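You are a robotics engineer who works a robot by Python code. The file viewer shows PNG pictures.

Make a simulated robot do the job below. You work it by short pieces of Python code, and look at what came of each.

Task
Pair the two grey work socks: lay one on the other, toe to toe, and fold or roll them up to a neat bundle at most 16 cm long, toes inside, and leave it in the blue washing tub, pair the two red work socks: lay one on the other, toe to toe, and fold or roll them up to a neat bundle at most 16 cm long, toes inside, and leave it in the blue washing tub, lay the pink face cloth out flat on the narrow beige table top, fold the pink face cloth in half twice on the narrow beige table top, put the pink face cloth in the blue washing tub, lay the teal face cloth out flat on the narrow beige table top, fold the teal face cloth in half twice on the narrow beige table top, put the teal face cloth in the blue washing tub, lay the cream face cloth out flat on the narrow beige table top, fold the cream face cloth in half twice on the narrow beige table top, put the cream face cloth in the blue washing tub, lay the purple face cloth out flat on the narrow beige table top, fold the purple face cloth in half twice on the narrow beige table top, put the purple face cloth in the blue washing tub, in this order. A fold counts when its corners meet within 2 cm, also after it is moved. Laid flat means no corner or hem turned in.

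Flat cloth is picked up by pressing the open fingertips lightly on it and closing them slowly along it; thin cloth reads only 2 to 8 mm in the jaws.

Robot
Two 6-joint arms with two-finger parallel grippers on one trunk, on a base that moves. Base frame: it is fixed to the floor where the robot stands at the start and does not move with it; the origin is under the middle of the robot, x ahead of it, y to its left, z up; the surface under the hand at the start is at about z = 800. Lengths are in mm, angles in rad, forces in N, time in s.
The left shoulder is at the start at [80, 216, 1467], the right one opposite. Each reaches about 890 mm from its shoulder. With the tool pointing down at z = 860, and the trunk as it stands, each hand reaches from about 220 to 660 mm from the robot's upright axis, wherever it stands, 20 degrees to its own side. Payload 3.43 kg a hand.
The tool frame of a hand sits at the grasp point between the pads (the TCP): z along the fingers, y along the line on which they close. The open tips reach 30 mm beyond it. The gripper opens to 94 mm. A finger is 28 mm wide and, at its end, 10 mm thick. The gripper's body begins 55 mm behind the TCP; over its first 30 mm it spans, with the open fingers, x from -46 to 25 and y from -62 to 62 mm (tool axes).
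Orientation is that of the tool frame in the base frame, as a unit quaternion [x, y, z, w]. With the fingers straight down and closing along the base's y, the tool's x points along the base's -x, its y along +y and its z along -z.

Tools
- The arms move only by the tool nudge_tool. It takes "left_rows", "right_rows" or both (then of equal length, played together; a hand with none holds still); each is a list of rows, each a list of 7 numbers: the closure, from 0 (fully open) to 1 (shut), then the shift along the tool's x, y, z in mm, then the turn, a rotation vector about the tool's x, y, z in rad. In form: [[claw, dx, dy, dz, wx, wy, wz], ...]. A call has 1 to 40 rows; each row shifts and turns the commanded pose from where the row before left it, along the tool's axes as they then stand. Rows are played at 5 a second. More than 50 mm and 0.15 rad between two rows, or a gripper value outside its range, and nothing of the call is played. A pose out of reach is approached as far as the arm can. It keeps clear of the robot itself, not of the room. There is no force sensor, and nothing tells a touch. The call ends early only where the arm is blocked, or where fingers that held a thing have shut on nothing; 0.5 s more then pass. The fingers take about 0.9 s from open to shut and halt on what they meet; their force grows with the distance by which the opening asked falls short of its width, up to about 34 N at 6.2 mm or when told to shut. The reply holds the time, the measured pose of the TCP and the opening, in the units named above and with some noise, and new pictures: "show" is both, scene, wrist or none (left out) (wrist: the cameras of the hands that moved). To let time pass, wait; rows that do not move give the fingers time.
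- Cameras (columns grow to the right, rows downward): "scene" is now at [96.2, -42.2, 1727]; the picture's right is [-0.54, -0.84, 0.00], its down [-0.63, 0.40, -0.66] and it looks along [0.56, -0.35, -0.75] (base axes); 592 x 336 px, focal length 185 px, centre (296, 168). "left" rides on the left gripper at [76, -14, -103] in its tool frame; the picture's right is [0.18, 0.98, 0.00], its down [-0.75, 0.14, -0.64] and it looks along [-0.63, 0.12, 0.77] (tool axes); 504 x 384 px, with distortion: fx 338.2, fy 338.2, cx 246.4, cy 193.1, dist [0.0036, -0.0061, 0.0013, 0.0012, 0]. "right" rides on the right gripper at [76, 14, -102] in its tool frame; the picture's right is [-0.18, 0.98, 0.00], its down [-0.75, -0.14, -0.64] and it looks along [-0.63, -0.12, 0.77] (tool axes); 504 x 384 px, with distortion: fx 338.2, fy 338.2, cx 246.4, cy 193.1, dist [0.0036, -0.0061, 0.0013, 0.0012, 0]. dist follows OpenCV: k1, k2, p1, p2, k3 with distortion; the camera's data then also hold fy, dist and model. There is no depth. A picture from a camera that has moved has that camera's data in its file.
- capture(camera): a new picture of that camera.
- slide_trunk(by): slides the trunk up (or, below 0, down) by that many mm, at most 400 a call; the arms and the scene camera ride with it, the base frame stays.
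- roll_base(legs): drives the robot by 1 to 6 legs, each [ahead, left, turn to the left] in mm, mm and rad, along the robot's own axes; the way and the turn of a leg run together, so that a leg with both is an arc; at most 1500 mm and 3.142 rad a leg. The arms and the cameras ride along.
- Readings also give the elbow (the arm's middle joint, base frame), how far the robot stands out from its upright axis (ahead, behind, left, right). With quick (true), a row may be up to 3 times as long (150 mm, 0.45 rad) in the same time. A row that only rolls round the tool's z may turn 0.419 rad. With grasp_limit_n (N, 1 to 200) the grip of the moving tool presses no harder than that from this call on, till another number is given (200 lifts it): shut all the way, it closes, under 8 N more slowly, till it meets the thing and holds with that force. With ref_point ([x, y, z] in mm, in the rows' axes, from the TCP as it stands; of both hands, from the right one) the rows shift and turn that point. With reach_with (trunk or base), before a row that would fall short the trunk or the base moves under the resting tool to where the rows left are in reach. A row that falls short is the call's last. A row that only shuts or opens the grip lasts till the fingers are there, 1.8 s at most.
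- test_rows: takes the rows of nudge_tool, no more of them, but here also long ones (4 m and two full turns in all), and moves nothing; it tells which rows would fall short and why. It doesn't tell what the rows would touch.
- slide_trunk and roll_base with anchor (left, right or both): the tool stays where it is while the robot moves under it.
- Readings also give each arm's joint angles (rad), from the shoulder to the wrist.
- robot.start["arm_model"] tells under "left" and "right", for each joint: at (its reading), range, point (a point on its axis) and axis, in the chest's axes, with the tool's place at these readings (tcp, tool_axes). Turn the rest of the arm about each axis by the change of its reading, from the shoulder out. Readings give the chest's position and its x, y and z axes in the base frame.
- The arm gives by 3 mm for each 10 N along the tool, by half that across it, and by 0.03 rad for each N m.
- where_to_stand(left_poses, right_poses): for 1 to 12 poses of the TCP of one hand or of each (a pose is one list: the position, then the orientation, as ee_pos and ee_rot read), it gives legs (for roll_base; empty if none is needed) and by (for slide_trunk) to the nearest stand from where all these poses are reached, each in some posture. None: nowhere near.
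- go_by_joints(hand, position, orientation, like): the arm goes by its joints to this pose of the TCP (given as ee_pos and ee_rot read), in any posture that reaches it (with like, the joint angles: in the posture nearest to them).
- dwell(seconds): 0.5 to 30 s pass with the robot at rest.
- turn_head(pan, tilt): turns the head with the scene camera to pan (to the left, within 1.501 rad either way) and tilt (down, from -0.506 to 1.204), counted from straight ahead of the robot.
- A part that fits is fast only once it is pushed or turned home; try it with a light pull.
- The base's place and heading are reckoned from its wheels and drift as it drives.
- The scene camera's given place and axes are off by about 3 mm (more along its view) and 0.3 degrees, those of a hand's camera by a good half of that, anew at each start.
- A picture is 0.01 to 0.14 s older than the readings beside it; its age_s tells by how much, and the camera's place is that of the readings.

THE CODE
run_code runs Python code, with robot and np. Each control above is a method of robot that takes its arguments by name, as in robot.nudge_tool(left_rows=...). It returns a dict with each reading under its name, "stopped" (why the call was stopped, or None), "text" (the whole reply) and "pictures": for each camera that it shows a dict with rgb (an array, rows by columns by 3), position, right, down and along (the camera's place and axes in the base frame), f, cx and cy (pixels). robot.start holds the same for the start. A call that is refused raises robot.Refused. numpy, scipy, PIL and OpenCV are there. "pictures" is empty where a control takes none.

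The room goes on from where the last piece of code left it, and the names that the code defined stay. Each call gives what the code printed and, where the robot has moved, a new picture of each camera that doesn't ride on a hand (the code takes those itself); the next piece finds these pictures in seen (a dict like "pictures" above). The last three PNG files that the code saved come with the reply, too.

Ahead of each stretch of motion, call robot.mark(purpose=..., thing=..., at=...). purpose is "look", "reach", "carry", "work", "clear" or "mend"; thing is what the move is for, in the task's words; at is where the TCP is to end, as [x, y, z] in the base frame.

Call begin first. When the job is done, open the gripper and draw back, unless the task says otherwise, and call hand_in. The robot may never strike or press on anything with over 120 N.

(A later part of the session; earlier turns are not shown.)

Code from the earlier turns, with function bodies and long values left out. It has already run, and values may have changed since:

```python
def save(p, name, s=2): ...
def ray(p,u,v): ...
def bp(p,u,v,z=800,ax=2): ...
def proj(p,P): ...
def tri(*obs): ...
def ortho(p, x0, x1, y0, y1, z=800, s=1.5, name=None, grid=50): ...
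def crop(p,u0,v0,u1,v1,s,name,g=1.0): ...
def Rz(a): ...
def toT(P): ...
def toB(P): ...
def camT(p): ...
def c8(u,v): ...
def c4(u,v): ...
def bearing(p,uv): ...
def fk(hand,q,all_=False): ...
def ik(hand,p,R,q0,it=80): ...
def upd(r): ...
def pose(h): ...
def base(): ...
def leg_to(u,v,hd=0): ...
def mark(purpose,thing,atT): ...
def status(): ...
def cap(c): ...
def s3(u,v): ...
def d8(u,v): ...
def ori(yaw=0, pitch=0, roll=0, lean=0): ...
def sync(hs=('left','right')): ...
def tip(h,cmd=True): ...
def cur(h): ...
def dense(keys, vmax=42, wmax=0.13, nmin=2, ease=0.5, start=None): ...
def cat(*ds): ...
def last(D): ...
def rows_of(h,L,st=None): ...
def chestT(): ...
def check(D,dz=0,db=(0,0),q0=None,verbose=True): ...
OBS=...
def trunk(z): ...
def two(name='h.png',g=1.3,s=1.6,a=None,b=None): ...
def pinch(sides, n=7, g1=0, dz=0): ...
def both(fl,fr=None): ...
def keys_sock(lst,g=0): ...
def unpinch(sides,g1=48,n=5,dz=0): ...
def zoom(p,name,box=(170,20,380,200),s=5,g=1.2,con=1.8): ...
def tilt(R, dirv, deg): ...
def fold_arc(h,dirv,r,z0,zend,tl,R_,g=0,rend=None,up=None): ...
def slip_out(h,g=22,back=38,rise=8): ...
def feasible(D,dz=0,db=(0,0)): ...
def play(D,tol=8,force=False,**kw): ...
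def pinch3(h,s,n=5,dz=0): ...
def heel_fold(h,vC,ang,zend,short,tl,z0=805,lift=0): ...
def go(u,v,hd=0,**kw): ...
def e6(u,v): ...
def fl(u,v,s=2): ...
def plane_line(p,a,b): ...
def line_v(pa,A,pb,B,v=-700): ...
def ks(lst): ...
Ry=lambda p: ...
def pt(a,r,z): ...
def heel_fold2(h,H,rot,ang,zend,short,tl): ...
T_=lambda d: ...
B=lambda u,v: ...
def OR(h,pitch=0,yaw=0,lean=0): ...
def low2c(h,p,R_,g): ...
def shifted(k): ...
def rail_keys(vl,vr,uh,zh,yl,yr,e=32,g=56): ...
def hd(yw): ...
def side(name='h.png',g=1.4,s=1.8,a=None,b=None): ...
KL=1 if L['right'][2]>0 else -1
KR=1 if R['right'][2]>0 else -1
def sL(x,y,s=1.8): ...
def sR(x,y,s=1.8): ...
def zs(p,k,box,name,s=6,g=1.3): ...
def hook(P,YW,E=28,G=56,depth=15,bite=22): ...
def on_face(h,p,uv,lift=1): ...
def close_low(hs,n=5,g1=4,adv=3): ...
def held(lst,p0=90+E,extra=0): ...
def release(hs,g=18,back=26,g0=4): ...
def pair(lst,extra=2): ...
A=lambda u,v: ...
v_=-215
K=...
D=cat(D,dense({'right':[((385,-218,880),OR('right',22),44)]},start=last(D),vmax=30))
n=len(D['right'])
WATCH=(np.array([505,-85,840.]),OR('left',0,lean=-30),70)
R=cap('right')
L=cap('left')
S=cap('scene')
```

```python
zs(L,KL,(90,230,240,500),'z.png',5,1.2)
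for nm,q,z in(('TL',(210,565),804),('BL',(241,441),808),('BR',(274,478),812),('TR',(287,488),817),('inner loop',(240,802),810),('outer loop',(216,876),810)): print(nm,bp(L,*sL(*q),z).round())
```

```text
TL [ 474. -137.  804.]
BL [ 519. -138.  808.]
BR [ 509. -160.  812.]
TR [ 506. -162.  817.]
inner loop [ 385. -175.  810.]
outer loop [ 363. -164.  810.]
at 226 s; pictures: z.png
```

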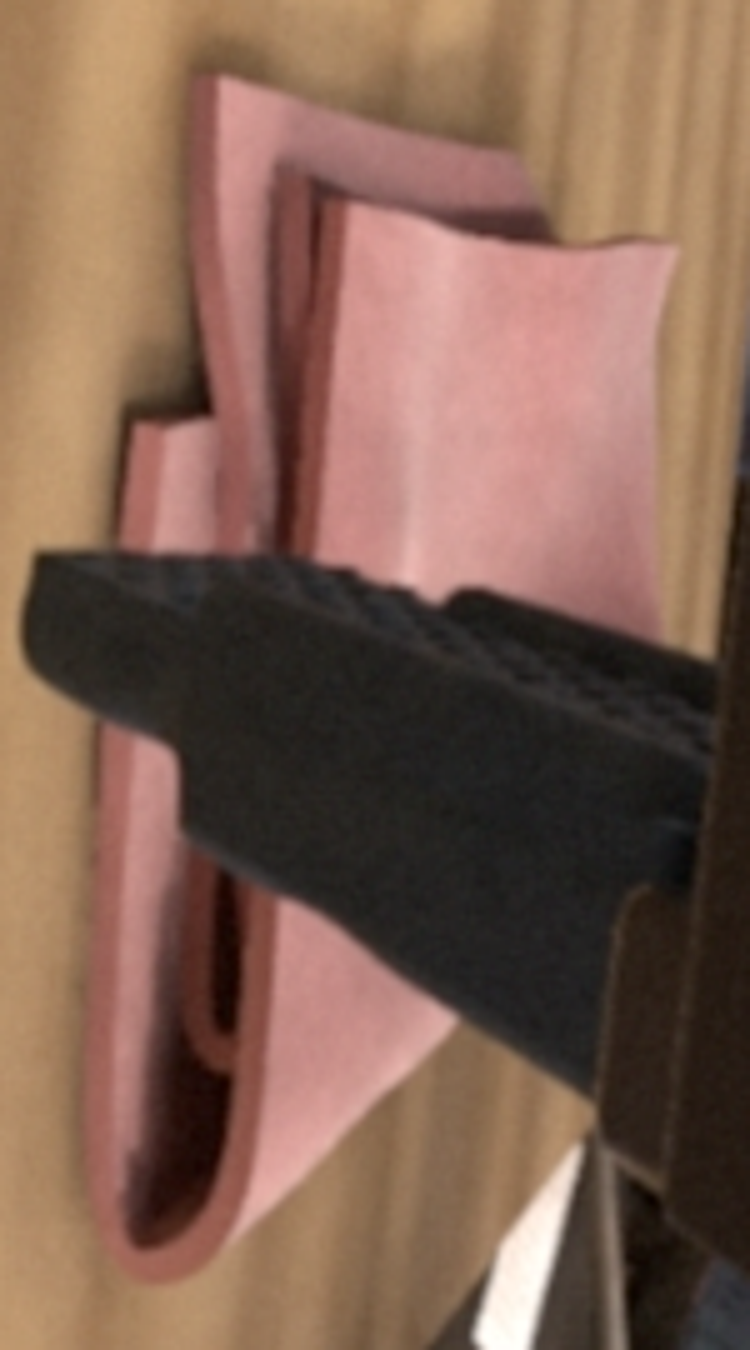

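```python
S=cap('scene')
print([bp(L,*sL(*q),z).round().tolist() for q,z in(((330,497),817),((370,502),819),((406,499),824),((300,455),805),((349,467),807))])
print([bp(R,*sR(*q),818).round().tolist() for q in((1112,270),(1170,243),(1225,212),(1262,175),(1380,108))])
for pt in(-8,-12,-18): print(pt,feasible(dense({'right':[((490,-210,812),OR('right',pt),50)]})))
```

```text
[[507.0, -208.0, 817.0], [510.0, -261.0, 819.0], [517.0, -316.0, 824.0], [523.0, -195.0, 805.0], [526.0, -254.0, 807.0]]
[[511.0, -159.0, 818.0], [512.0, -189.0, 818.0], [515.0, -214.0, 818.0], [526.0, -229.0, 818.0], [532.0, -272.0, 818.0]]
-8 0.03147917205852916
-12 0.043231372050338356
-18 0.044521030064843974
at 226 s; pictures: none, as the robot has not moved
```

```python
Rp=OR('right',-6);c=np.array([490.5,-205,808.6])
mark('mend','pink face cloth',c+[0,0,30])
D=dense({'right':[((460,-210,870),OR('right',4),54),(c+(0,0,25),Rp,54),(c,Rp,54)]},vmax=[35,30,12]);check(D);play(D)
La=cap('left');Ra=cap('right');print(Rp[:,1])
play(pinch3('right',1,n=7))
L=cap('left');R=cap('right');side('h0.png',a=La,b=Ra);side()
```

```text
right 8 rows; ik err max 0.0 @ 2 clear (85, 'table', 26) @ 7 dq 0.18 
  qmin [-0.73 -0.16  0.    1.39 -0.21 -1.87 -1.09] qmax [-0.47  0.27  0.    2.09  0.05 -1.68 -0.89]
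right tip [ 490.6 -204.   810.7] err [0.1 1.1 2.1] 0.005 gap 53.3 t 228.4
[-9.94521895e-01  2.22044605e-16  1.04528463e-01]
right tip [ 468.1 -204.3  815.2] err [0.7 0.5 4.2] 0.01 gap 10.4 t 230.6
at 231 s; pictures: scene, h0.png, h.png
```

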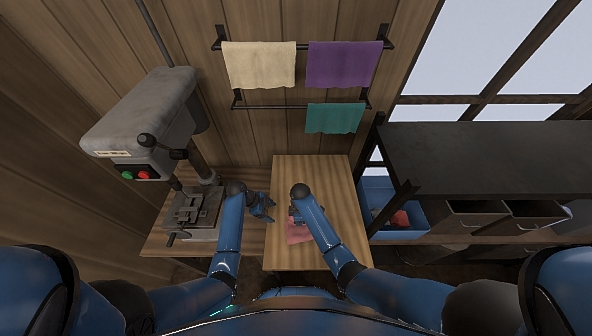

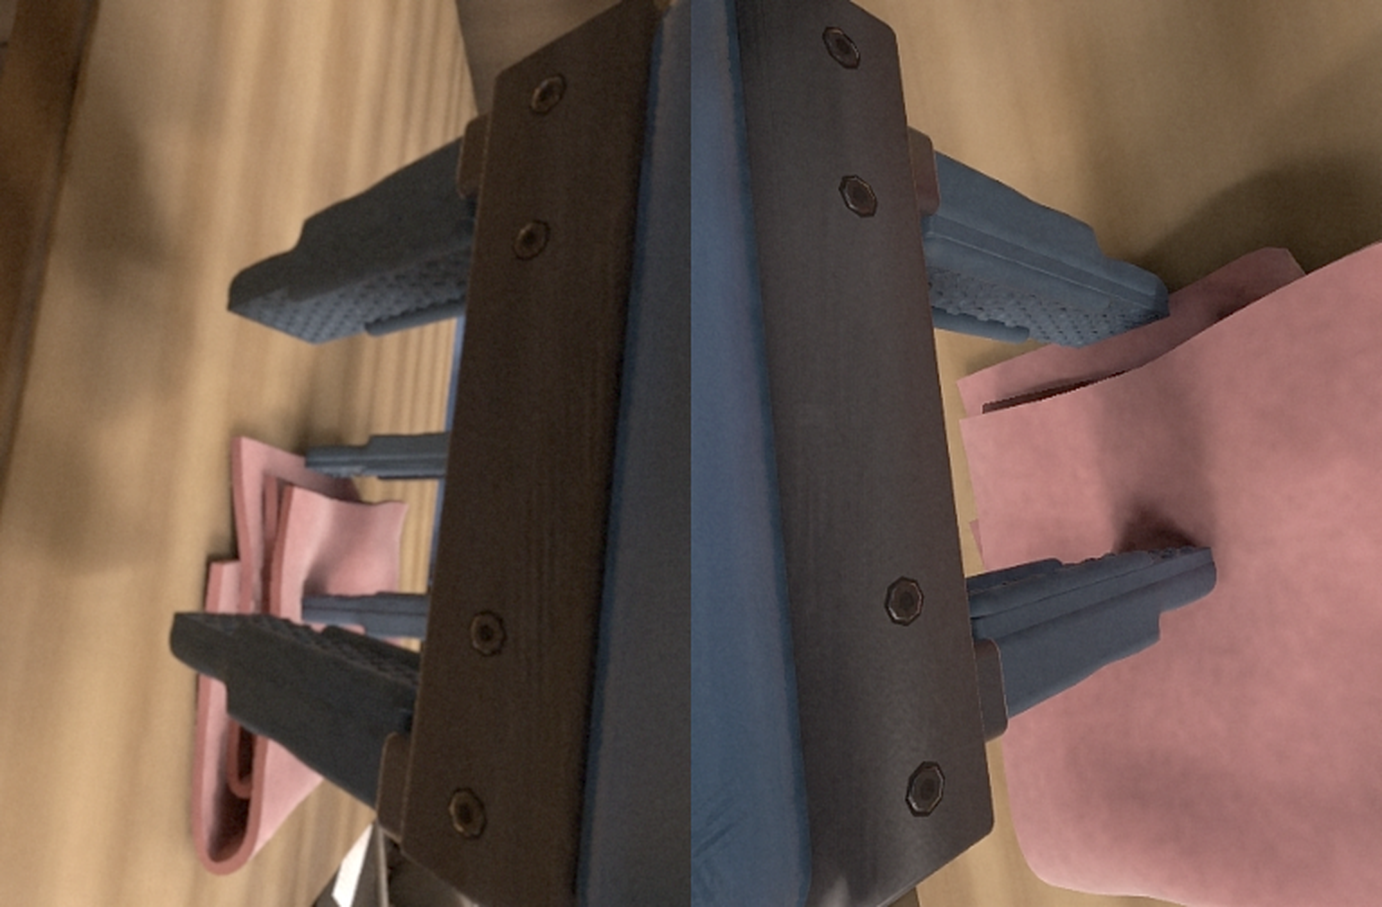

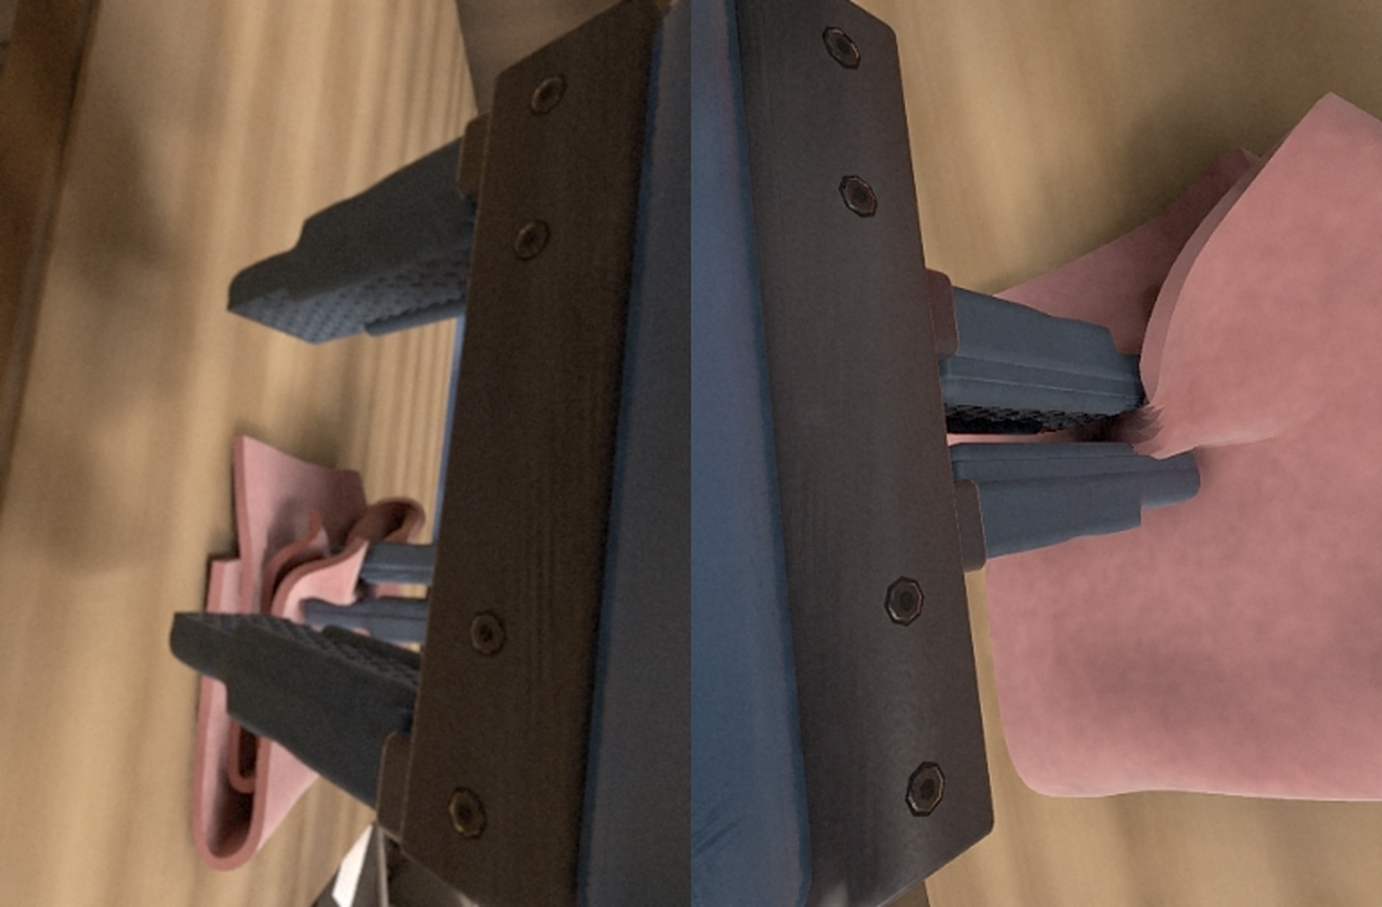

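```python
zs(L,KL,(105,230,250,400),'z.png',6,1.3);zs(R,KR,(200,40,384,300),'z2.png',4,1.3)
```

```text
at 231 s; pictures: z.png, z2.png
```

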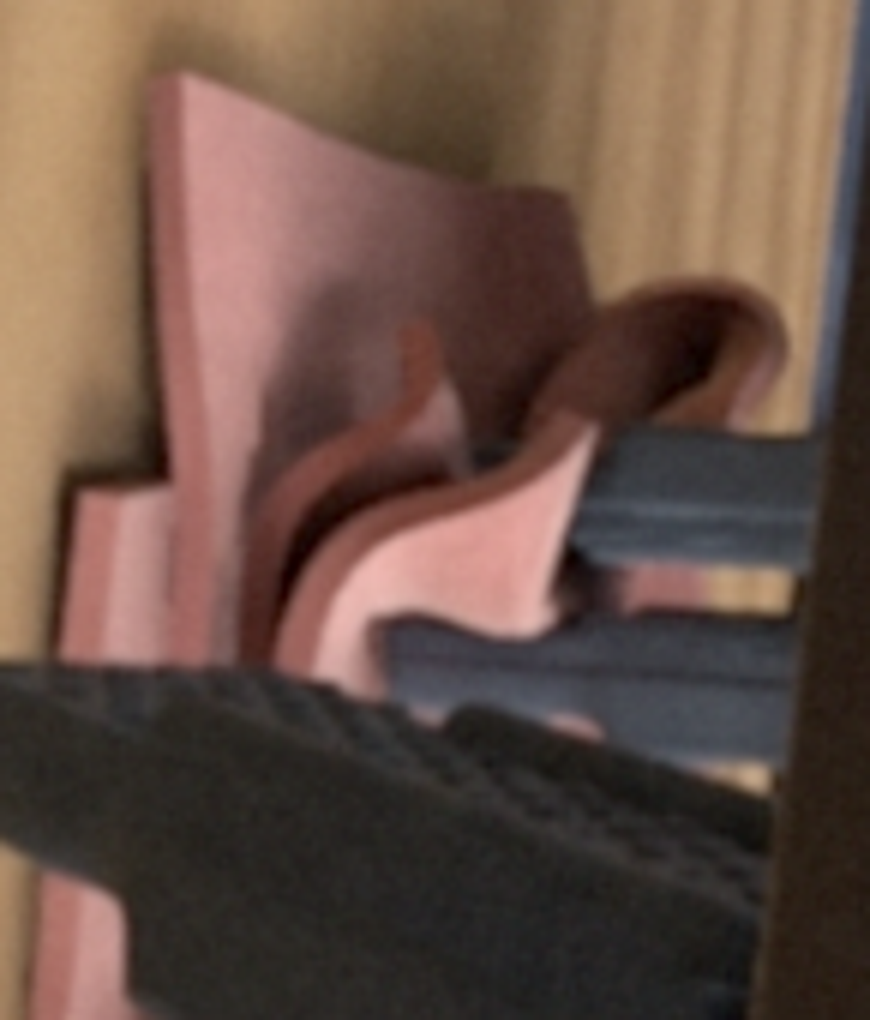

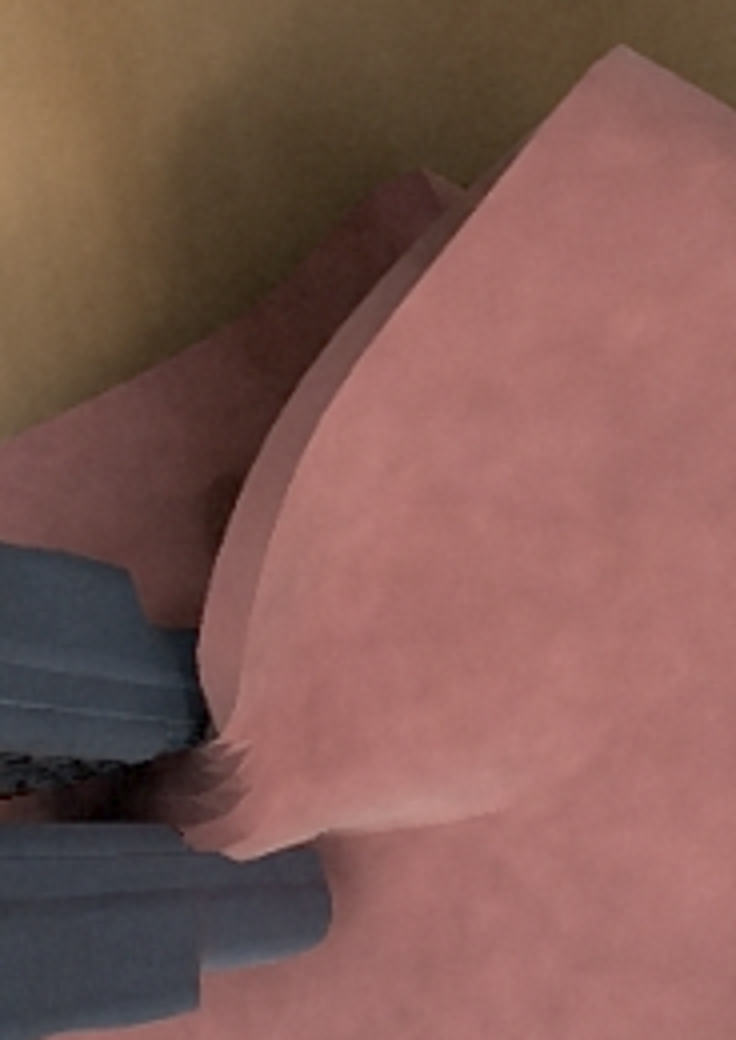

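```python
t=tip('right')
D=dense({'right':[(t+(-6,0,30),OR('right',0),0),(t+(-30,0,70),OR('right',8),0)]},vmax=20);check(D);play(D)
L=cap('left');R=cap('right');side()
```

```text
right 6 rows; ik err max 0.0 @ 1 clear (97, 'table', 20) @ 0 dq 0.1 
  qmin [-0.61  0.03  0.    1.53 -0.08 -1.84 -1.06] qmax [-0.5   0.19  0.    1.92  0.04 -1.79 -0.98]
right tip [ 436.7 -205.1  882.7] err [-0.4 -0.2  1.6] 0.005 gap 10.1 t 232.2
at 232 s; pictures: scene, h.png
```

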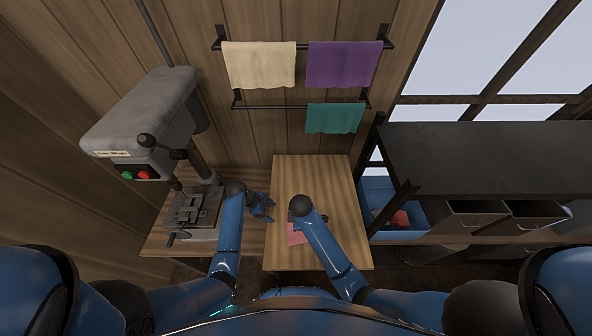

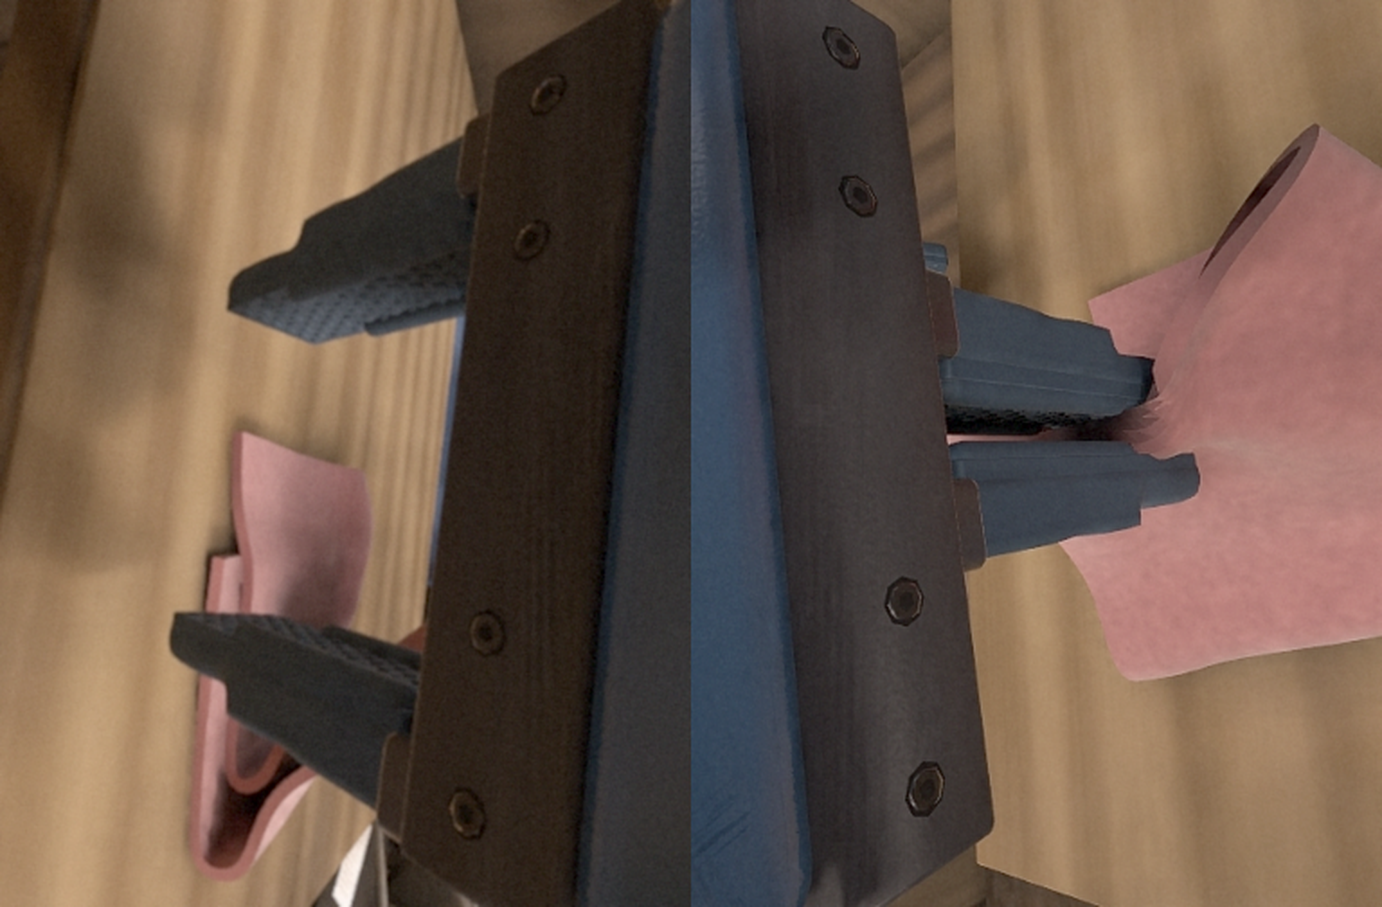

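```python
D=dense({'right':[((415,-207,940),OR('right',20),0),((435,-210,1005),OR('right',30),0),((475,-212,1035),OR('right',30),0)]},vmax=28);check(D);play(D)
L=cap('left');R=cap('right');S=cap('scene');side();crop(S,250,150,360,260,8,'c.png',1.3)
```

```text
right 8 rows; ik err max 0.0 @ 1 clear (163, 'table', 30) @ 0 dq 0.12 
  qmin [-0.78 -0.08  0.    1.99 -0.37 -1.94 -1.09] qmax [-0.64  0.09  0.    2.33 -0.12 -1.84 -0.93]
right tip [ 475.3 -211.5 1036. ] err [0.4 0.4 1. ] 0.006 gap 9.7 t 234.4
at 234 s; pictures: scene, h.png, c.png
```

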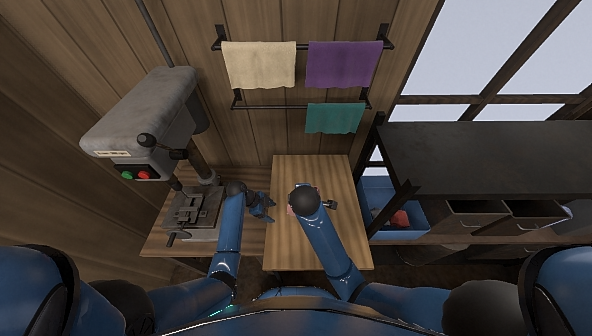

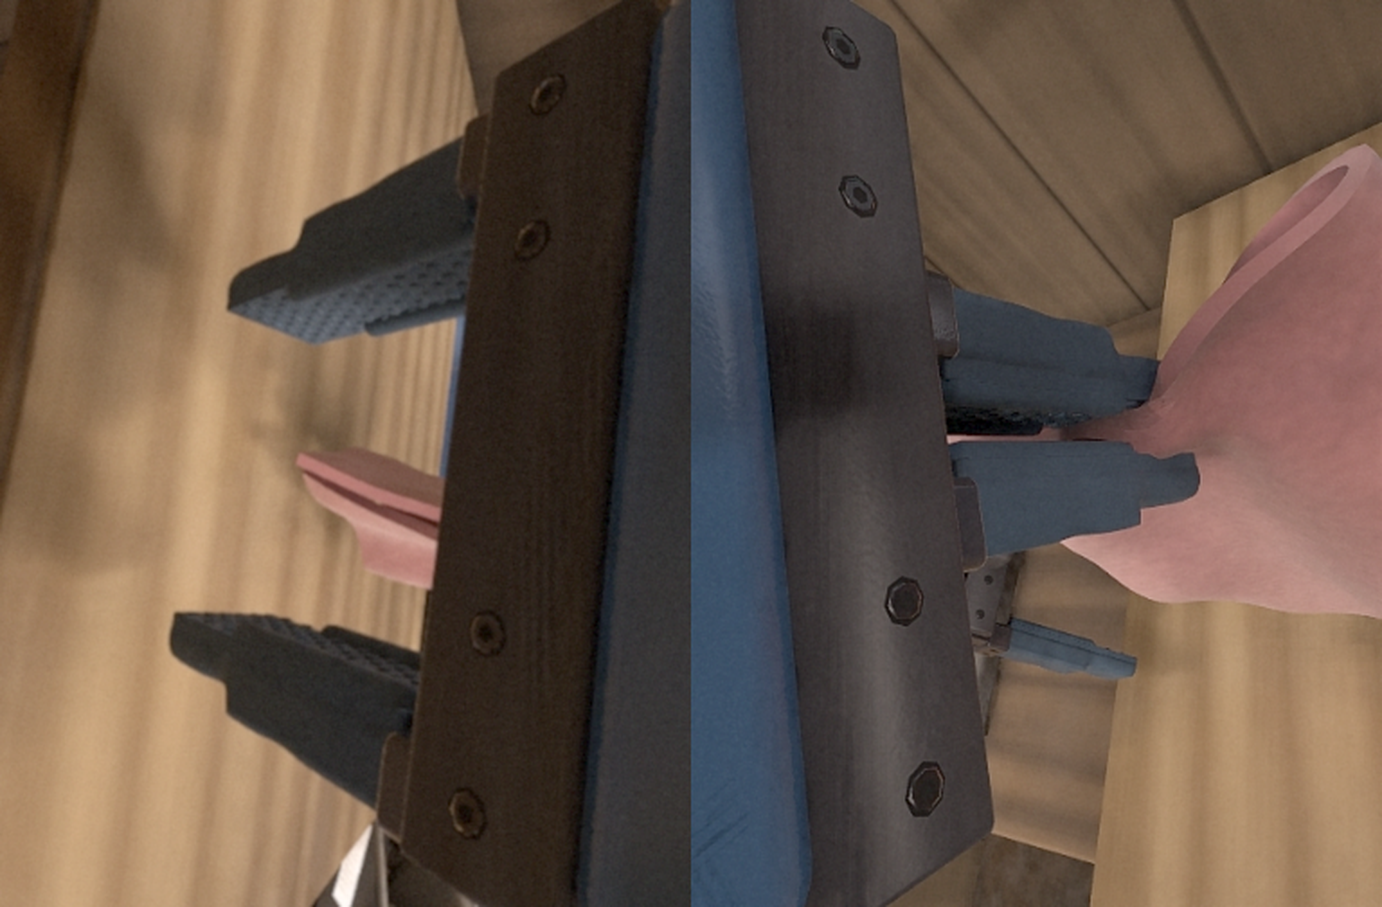

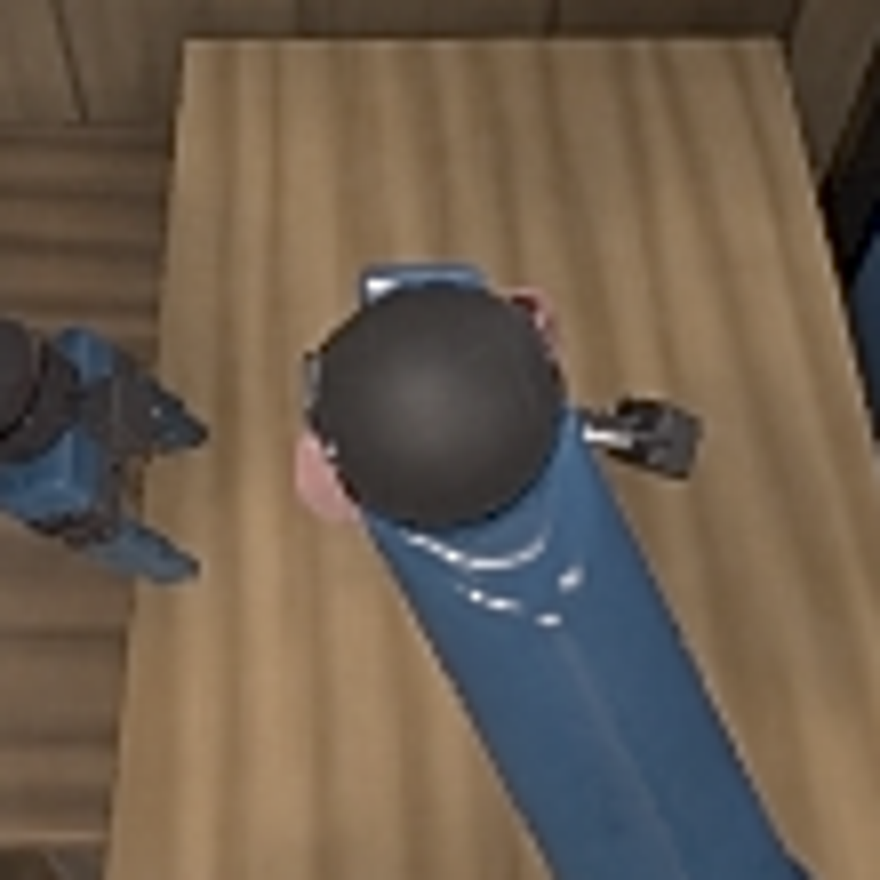

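```python
import inspect
status()
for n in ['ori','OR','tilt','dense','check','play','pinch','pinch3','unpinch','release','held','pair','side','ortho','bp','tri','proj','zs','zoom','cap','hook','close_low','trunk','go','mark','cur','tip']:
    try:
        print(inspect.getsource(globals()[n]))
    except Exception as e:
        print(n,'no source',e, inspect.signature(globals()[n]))
```

```text
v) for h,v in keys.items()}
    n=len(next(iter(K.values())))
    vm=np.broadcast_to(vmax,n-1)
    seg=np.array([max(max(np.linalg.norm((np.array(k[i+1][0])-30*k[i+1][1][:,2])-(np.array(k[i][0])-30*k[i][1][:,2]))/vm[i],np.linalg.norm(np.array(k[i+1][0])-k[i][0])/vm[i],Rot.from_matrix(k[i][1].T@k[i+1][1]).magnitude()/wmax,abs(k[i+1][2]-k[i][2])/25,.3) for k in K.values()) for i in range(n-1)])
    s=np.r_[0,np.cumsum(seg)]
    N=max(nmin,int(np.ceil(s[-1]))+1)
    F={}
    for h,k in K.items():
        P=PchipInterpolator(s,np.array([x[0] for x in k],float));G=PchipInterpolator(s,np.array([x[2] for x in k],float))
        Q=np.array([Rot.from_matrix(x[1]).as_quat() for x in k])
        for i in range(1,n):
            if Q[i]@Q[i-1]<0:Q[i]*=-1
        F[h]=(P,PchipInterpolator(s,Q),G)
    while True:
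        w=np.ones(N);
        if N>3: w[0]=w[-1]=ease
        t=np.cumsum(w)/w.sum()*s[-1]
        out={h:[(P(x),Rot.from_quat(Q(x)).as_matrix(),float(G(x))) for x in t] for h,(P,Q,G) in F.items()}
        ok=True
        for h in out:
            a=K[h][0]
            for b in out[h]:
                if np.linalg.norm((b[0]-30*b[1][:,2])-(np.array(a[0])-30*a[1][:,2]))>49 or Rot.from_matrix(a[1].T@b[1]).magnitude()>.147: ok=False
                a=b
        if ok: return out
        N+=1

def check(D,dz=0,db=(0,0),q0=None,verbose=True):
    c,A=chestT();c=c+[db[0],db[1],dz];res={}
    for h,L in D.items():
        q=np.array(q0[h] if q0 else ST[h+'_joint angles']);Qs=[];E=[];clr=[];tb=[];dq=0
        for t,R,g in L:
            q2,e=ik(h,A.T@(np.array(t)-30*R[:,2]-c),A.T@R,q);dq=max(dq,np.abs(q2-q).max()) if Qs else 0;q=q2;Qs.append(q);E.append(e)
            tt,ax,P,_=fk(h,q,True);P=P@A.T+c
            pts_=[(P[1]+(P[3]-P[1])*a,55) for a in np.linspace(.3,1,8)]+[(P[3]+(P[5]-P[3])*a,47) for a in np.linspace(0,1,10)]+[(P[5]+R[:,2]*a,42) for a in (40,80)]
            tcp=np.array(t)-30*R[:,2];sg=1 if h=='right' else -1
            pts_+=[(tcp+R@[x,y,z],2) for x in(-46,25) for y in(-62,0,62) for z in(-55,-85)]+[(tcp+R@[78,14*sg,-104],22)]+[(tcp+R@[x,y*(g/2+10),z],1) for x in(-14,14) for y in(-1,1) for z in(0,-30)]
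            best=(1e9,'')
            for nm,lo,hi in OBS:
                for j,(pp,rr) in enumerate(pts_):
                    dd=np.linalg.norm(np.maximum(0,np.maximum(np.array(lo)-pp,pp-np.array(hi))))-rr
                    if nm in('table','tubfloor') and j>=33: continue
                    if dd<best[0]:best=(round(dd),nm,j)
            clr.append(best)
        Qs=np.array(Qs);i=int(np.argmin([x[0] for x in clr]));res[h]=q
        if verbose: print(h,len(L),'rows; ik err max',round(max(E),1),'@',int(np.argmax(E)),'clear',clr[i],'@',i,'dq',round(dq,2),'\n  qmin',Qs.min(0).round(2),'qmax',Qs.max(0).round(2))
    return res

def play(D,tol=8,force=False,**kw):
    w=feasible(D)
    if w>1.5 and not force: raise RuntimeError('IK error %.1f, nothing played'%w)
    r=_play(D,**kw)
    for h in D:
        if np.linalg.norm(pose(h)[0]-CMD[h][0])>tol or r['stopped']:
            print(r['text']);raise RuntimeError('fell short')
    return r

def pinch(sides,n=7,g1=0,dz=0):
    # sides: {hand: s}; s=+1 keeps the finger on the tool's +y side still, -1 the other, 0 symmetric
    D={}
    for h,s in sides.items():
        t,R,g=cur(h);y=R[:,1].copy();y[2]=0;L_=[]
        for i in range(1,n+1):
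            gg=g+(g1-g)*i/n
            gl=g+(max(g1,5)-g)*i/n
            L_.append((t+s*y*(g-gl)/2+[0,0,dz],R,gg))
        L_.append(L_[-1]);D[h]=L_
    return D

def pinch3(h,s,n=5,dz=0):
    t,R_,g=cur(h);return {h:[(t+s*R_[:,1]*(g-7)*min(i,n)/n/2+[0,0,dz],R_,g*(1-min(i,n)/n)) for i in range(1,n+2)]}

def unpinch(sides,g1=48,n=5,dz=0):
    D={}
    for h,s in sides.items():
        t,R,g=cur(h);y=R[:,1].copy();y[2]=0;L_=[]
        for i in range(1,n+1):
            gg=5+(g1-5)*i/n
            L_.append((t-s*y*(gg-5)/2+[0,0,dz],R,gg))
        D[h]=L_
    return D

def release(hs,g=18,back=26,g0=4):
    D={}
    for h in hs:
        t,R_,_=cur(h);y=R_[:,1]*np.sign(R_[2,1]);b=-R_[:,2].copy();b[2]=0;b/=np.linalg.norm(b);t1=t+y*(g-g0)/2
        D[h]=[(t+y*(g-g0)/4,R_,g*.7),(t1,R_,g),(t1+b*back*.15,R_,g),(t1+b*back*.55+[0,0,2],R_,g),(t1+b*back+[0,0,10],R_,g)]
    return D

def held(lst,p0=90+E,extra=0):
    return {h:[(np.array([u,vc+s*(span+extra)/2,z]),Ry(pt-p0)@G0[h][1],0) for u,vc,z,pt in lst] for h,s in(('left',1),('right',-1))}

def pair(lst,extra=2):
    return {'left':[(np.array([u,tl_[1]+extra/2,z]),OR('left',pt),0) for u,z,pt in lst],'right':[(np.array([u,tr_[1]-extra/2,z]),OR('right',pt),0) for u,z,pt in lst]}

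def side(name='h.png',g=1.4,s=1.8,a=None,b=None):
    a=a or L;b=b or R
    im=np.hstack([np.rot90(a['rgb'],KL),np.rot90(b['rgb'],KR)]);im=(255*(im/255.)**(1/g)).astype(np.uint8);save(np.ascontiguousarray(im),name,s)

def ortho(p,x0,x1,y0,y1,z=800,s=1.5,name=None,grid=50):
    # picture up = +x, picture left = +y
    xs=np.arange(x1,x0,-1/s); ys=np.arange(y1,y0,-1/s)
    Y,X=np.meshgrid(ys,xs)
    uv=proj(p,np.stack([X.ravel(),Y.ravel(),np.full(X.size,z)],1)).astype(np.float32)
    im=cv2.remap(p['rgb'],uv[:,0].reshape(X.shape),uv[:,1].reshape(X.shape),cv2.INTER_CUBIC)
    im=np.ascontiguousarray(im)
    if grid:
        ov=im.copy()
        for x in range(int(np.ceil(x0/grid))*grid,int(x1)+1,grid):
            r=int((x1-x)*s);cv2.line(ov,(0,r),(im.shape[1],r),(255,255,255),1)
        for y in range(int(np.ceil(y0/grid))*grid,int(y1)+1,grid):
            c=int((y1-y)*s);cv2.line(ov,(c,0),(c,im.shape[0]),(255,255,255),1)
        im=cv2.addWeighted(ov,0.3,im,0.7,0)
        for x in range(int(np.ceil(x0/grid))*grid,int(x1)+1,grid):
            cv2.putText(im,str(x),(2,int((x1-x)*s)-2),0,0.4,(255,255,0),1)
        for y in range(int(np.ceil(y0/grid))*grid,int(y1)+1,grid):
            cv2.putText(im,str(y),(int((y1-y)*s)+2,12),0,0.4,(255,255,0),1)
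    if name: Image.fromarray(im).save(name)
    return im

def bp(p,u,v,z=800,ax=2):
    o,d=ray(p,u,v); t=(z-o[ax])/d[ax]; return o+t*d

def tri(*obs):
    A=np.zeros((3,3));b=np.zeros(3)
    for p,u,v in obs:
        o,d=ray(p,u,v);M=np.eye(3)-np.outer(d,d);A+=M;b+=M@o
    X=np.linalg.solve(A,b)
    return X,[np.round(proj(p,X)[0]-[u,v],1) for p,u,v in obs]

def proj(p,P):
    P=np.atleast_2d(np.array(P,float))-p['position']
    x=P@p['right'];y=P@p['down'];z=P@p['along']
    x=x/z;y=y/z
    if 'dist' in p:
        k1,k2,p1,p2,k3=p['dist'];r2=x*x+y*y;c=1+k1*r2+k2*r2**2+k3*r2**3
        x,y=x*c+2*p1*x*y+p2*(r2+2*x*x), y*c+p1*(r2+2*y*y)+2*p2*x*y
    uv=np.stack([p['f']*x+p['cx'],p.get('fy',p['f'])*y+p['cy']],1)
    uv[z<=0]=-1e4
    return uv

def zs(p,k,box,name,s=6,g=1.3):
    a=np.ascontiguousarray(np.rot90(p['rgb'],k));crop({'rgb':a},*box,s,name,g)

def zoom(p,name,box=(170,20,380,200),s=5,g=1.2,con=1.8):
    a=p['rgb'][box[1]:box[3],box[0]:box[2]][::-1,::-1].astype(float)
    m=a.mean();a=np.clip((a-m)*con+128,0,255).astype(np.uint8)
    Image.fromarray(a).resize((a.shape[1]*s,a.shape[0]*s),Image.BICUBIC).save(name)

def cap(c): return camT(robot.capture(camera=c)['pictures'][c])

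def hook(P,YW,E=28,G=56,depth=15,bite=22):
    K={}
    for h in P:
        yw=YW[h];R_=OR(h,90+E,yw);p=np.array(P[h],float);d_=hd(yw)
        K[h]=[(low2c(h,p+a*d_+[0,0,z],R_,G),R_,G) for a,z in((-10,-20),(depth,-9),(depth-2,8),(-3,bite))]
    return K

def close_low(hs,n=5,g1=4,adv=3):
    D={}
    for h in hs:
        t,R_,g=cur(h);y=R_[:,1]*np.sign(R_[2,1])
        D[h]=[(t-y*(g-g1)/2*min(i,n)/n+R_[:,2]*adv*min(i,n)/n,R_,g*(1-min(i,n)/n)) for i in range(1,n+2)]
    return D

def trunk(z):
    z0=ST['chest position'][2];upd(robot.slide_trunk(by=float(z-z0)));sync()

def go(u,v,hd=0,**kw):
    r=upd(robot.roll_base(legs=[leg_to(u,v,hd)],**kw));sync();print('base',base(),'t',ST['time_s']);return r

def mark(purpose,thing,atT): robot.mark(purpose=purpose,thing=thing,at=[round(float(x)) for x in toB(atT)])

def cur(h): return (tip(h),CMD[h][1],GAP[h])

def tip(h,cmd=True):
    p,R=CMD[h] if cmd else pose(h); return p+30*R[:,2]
at 234 s; pictures: none, as the robot has not moved
```

```python
status()
print(OBS)
S=cap('scene');L=cap('left');R=cap('right')
save(S['rgb'],'s.png',2.5);side()
print(KL,KR)
```

```text
t 234.4 base [  32. -193.] 0.0 chest z 1389.8
left [505.1 -69.6 867. ] z [ 0.   -0.5  -0.87] y [ 1.   -0.    0.01] gap 70.9 q [0.028, 0.099, 0.0, 1.625, 0.529, -1.716, -1.527] elb [ 185.   23. 1033.]
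right [ 460.4 -211.6 1062. ] z [ 0.5   0.01 -0.87] y [-0.87 -0.   -0.5 ] gap 9.7 q [-0.677, 0.094, 0.0, 2.297, -0.339, -1.948, -1.093] elb [ 168. -366. 1033.]
[('post', (426, -552, 0), (458, -519, 1198)), ('post2', (765, -557, 0), (800, -523, 1193)), ('topshelf', (428, -2000, 1120), (800, -525, 1157)), ('table', (278, -510, 770), (915, -53, 800)), ('wall', (920, -2000, 0), (999, 900, 2500)), ('rail lo', (803, -505, 1202), (821, 70, 1218)), ('rail up', (803, -505, 1412), (821, 70, 1428)), ('tubF', (452, -826, 650), (458, -562, 782)), ('tubB', (762, -826, 650), (768, -562, 782)), ('tubL', (452, -568, 650), (768, -562, 782)), ('tubR', (452, -828, 650), (768, -822, 782)), ('tubfloor', (428, -2000, 630), (800, -525, 655)), ('knob', (410, 105, 1340), (460, 155, 1395)), ('lever', (450, 125, 1190), (565, 200, 1350)), ('drillhead', (420, 180, 1100), (900, 400, 1450)), ('drilltab', (330, 140, 700), (900, 400, 990))]
1 -1
at 237 s; pictures: s.png, h.png
```

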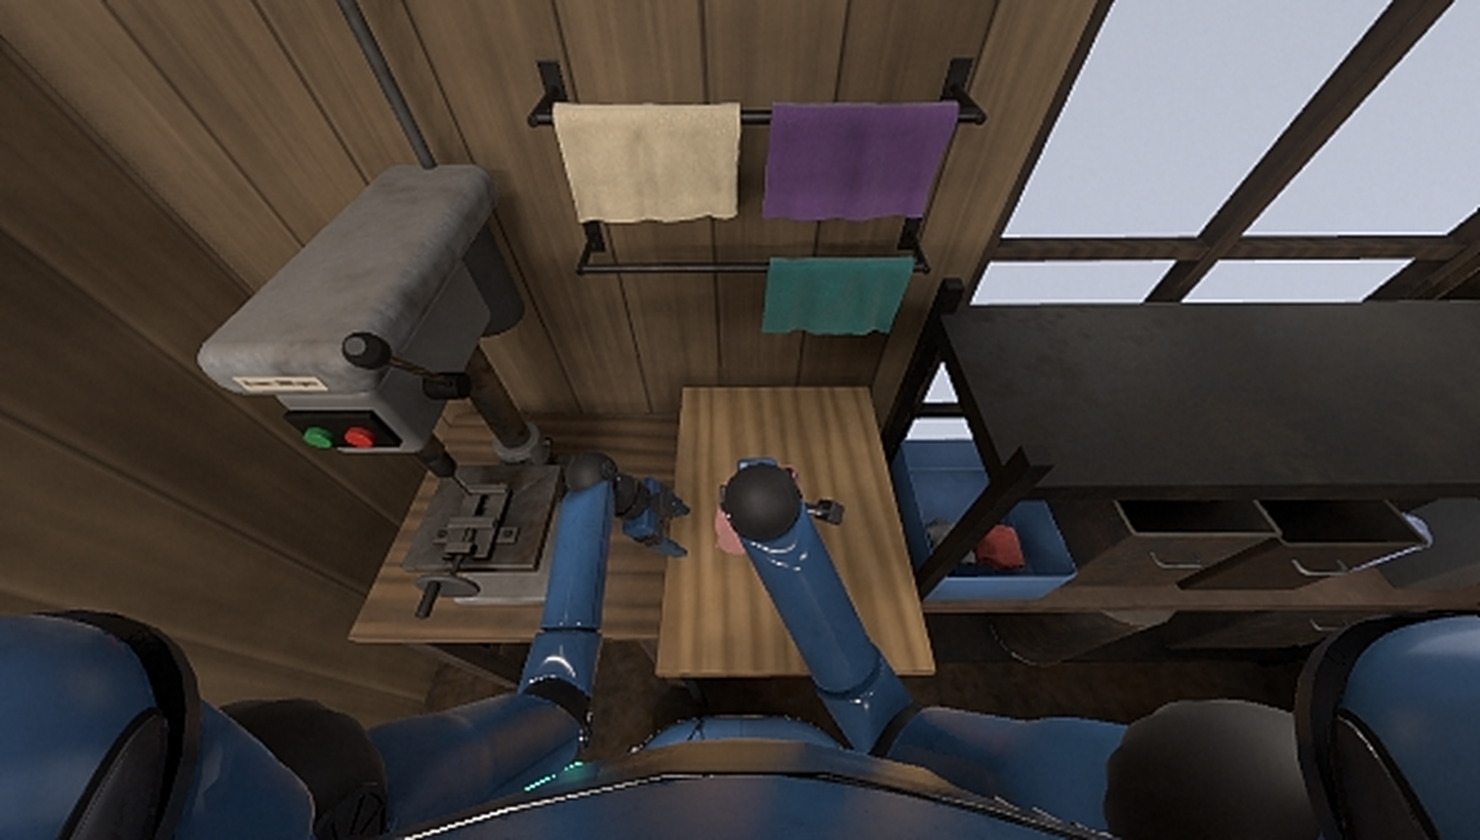

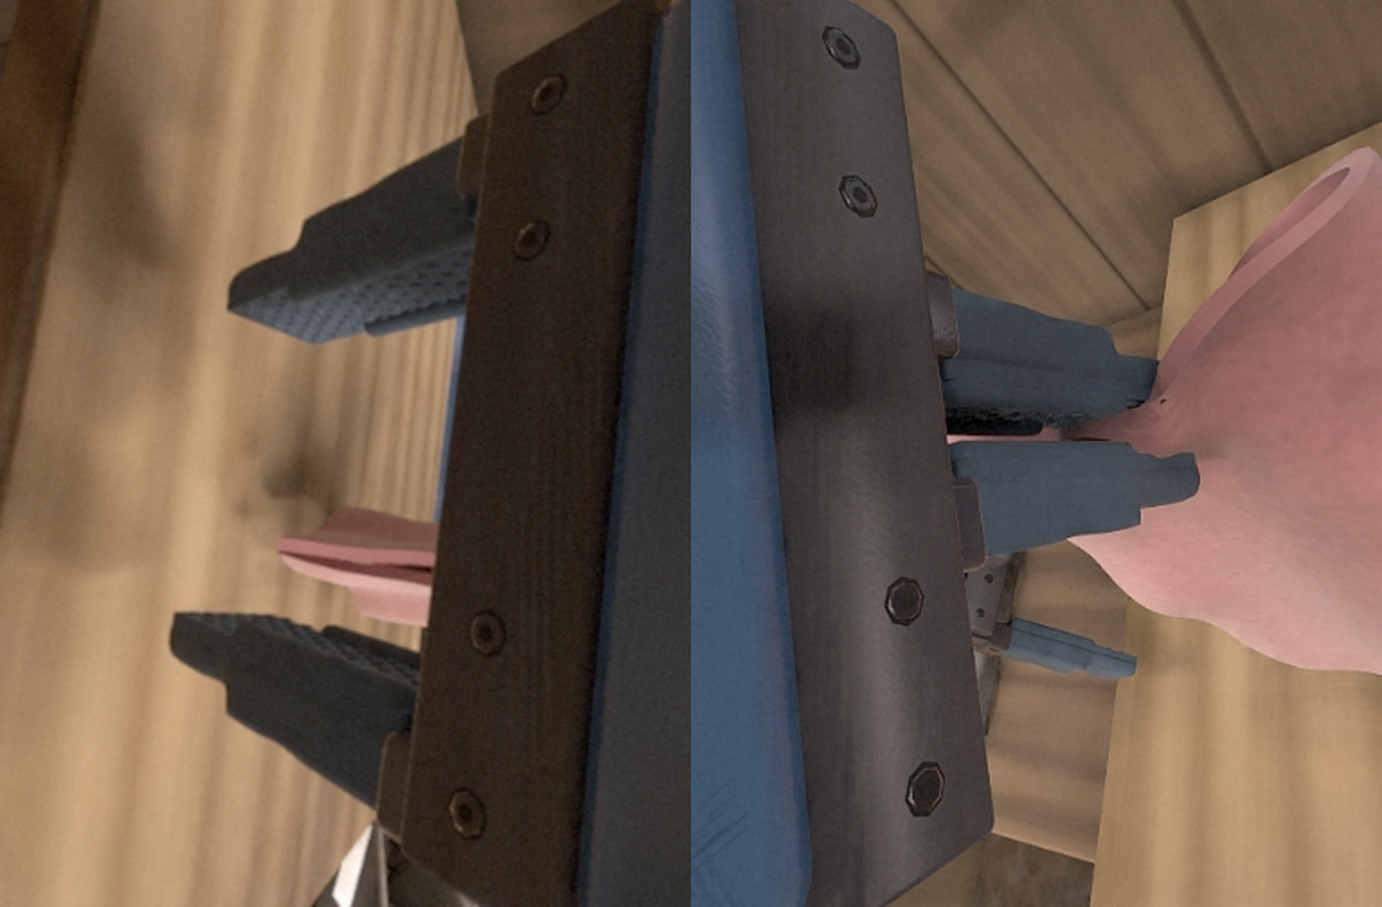

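```python
v=-212
K={'right':[(np.array([u,v,z]),OR('right',p),0) for u,z,p in[(490,1012,27),(525,972,22),(575,925,16),(618,893,12)]]}
D=dense(K,vmax=28);check(D)
mark('work','pink face cloth',(618,v,923));play(D)
S=cap('scene');L=cap('left');R=cap('right');side();ortho(S,380,760,-400,-50,805,2.5,'s.png');status()
```

```text
right 9 rows; ik err max 0.0 @ 7 clear (161, 'table', 24) @ 8 dq 0.13 
  qmin [-0.66  0.1   0.    1.42 -0.32 -1.93 -1.17] qmax [-0.41  0.42  0.    2.25 -0.08 -1.65 -1.09]
right tip [ 618.1 -211.   893.7] err [0.1 0.9 0.7] 0.006 gap 9.7 t 239.7
t 239.7 base [  32. -193.] 0.0 chest z 1389.8
left [505.3 -69.6 866.9] z [ 0.   -0.5  -0.87] y [ 1.   -0.    0.01] gap 70.9 q [0.028, 0.099, 0.0, 1.625, 0.529, -1.714, -1.527] elb [ 185.   23. 1033.]
right [ 611.9 -211.1  923. ] z [ 0.21  0.01 -0.98] y [-0.98 -0.   -0.21] gap 9.7 q [-0.408, 0.421, 0.0, 1.422, -0.08, -1.649, -1.178] elb [ 280. -338. 1074.]
at 240 s; pictures: scene, h.png, s.png
```

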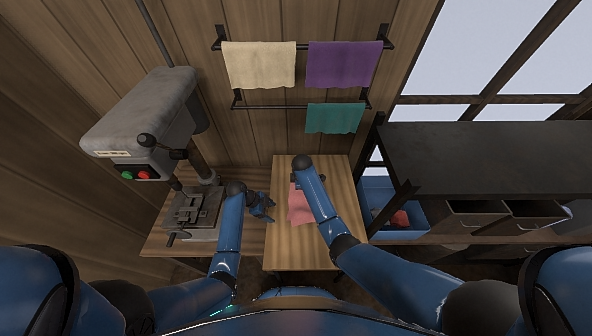

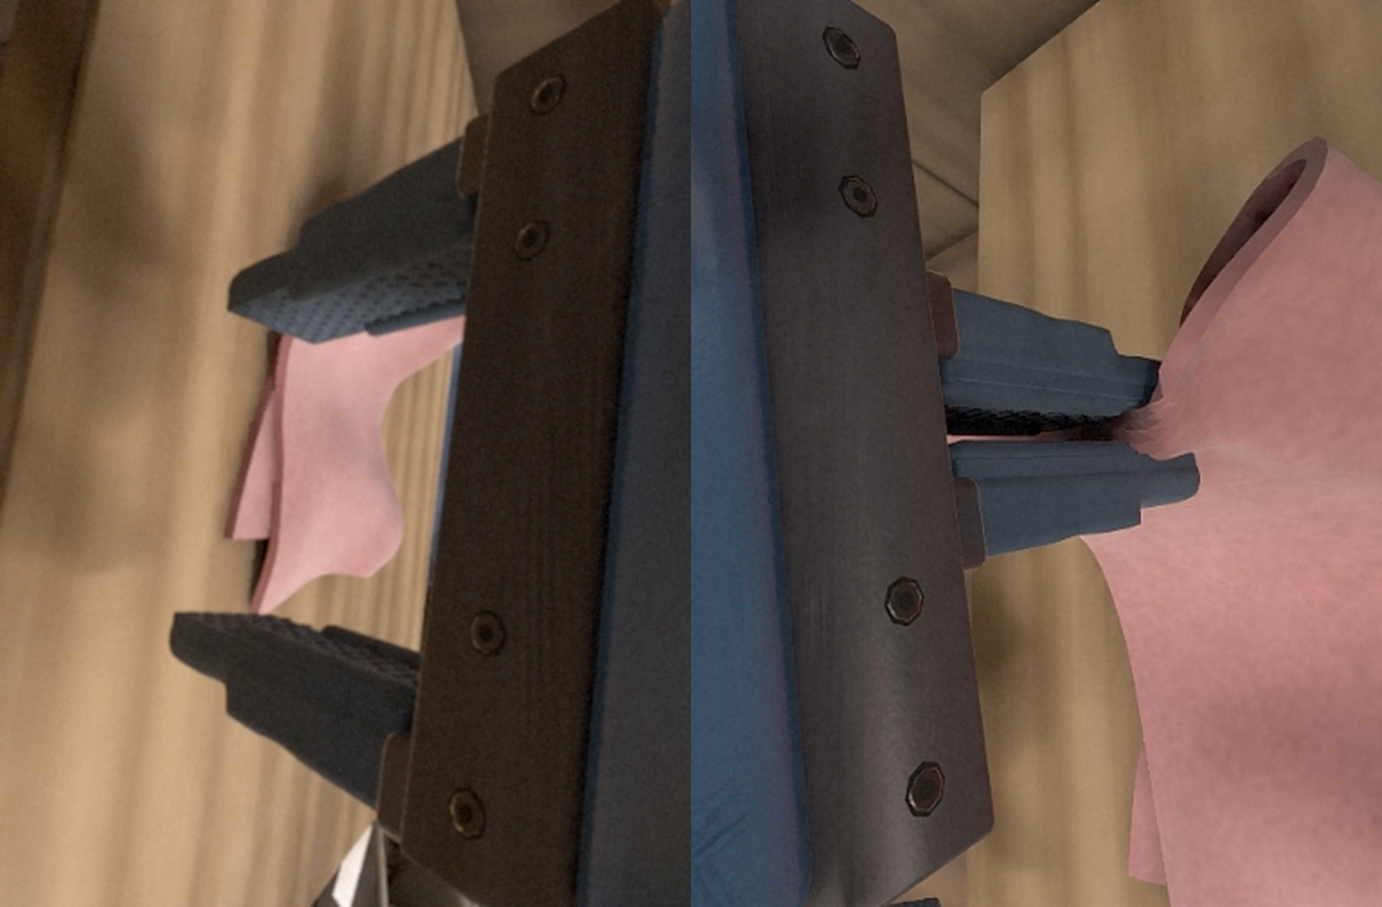

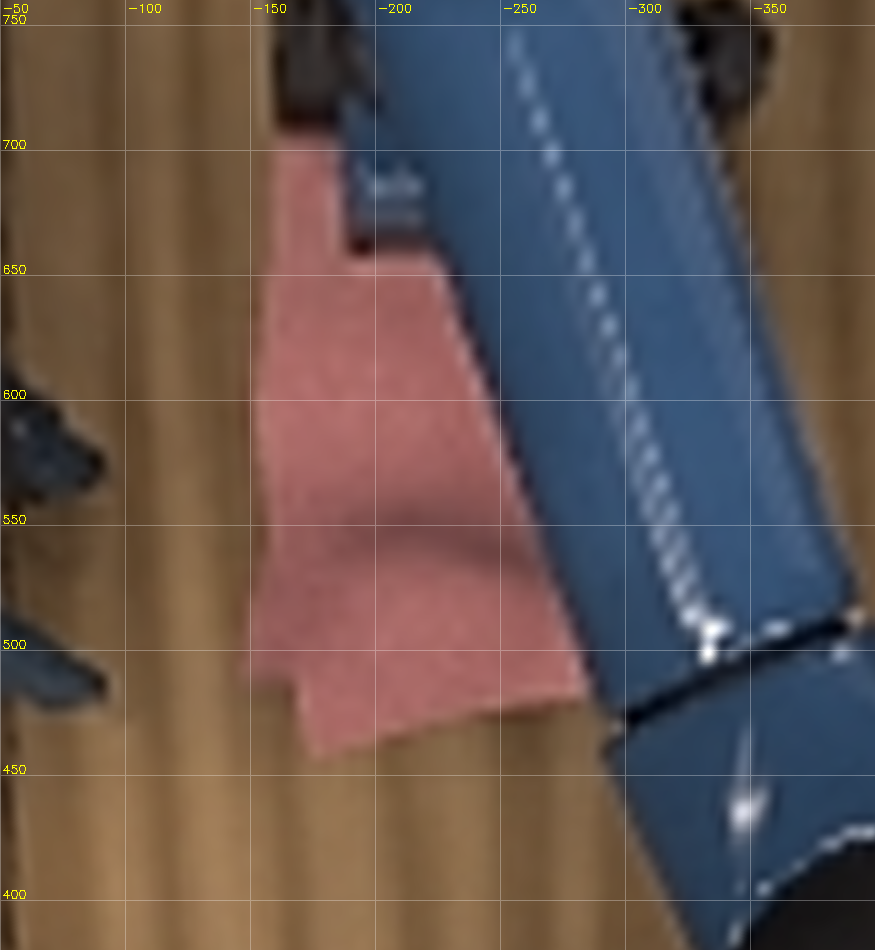

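```python
K={'right':[(np.array([u,v,z]),OR('right',p),0) for u,z,p in[(660,864,6),(700,838,2),(718,828,0)]]}
D=dense(K,vmax=24);check(D)
mark('mend','pink face cloth',(718,v,858));play(D)
S=cap('scene');L=cap('left');R=cap('right');side();ortho(S,420,800,-400,-50,805,2.5,'s.png');status()
```

```text
right 7 rows; ik err max 28.9 @ 6 clear (111, 'table', 20) @ 6 dq 0.33 
  qmin [-0.4   0.45  0.    0.49 -0.07 -1.63 -1.25] qmax [-0.32  0.86  0.    1.35 -0.   -1.31 -1.18]
Traceback (most recent call last):
  File "code94", line 3, in <module>
    mark('mend','pink face cloth',(718,v,858));play(D)
                                               ~~~~^^^
  File "code22", line 13, in play
    if w>1.5 and not force: raise RuntimeError('IK error %.1f, nothing played'%w)
                            ^^^^^^^^^^^^^^^^^^^^^^^^^^^^^^^^^^^^^^^^^^^^^^^^^^^^^
RuntimeError: IK error 28.9, nothing played
at 240 s; pictures: none, as the robot has not moved
```

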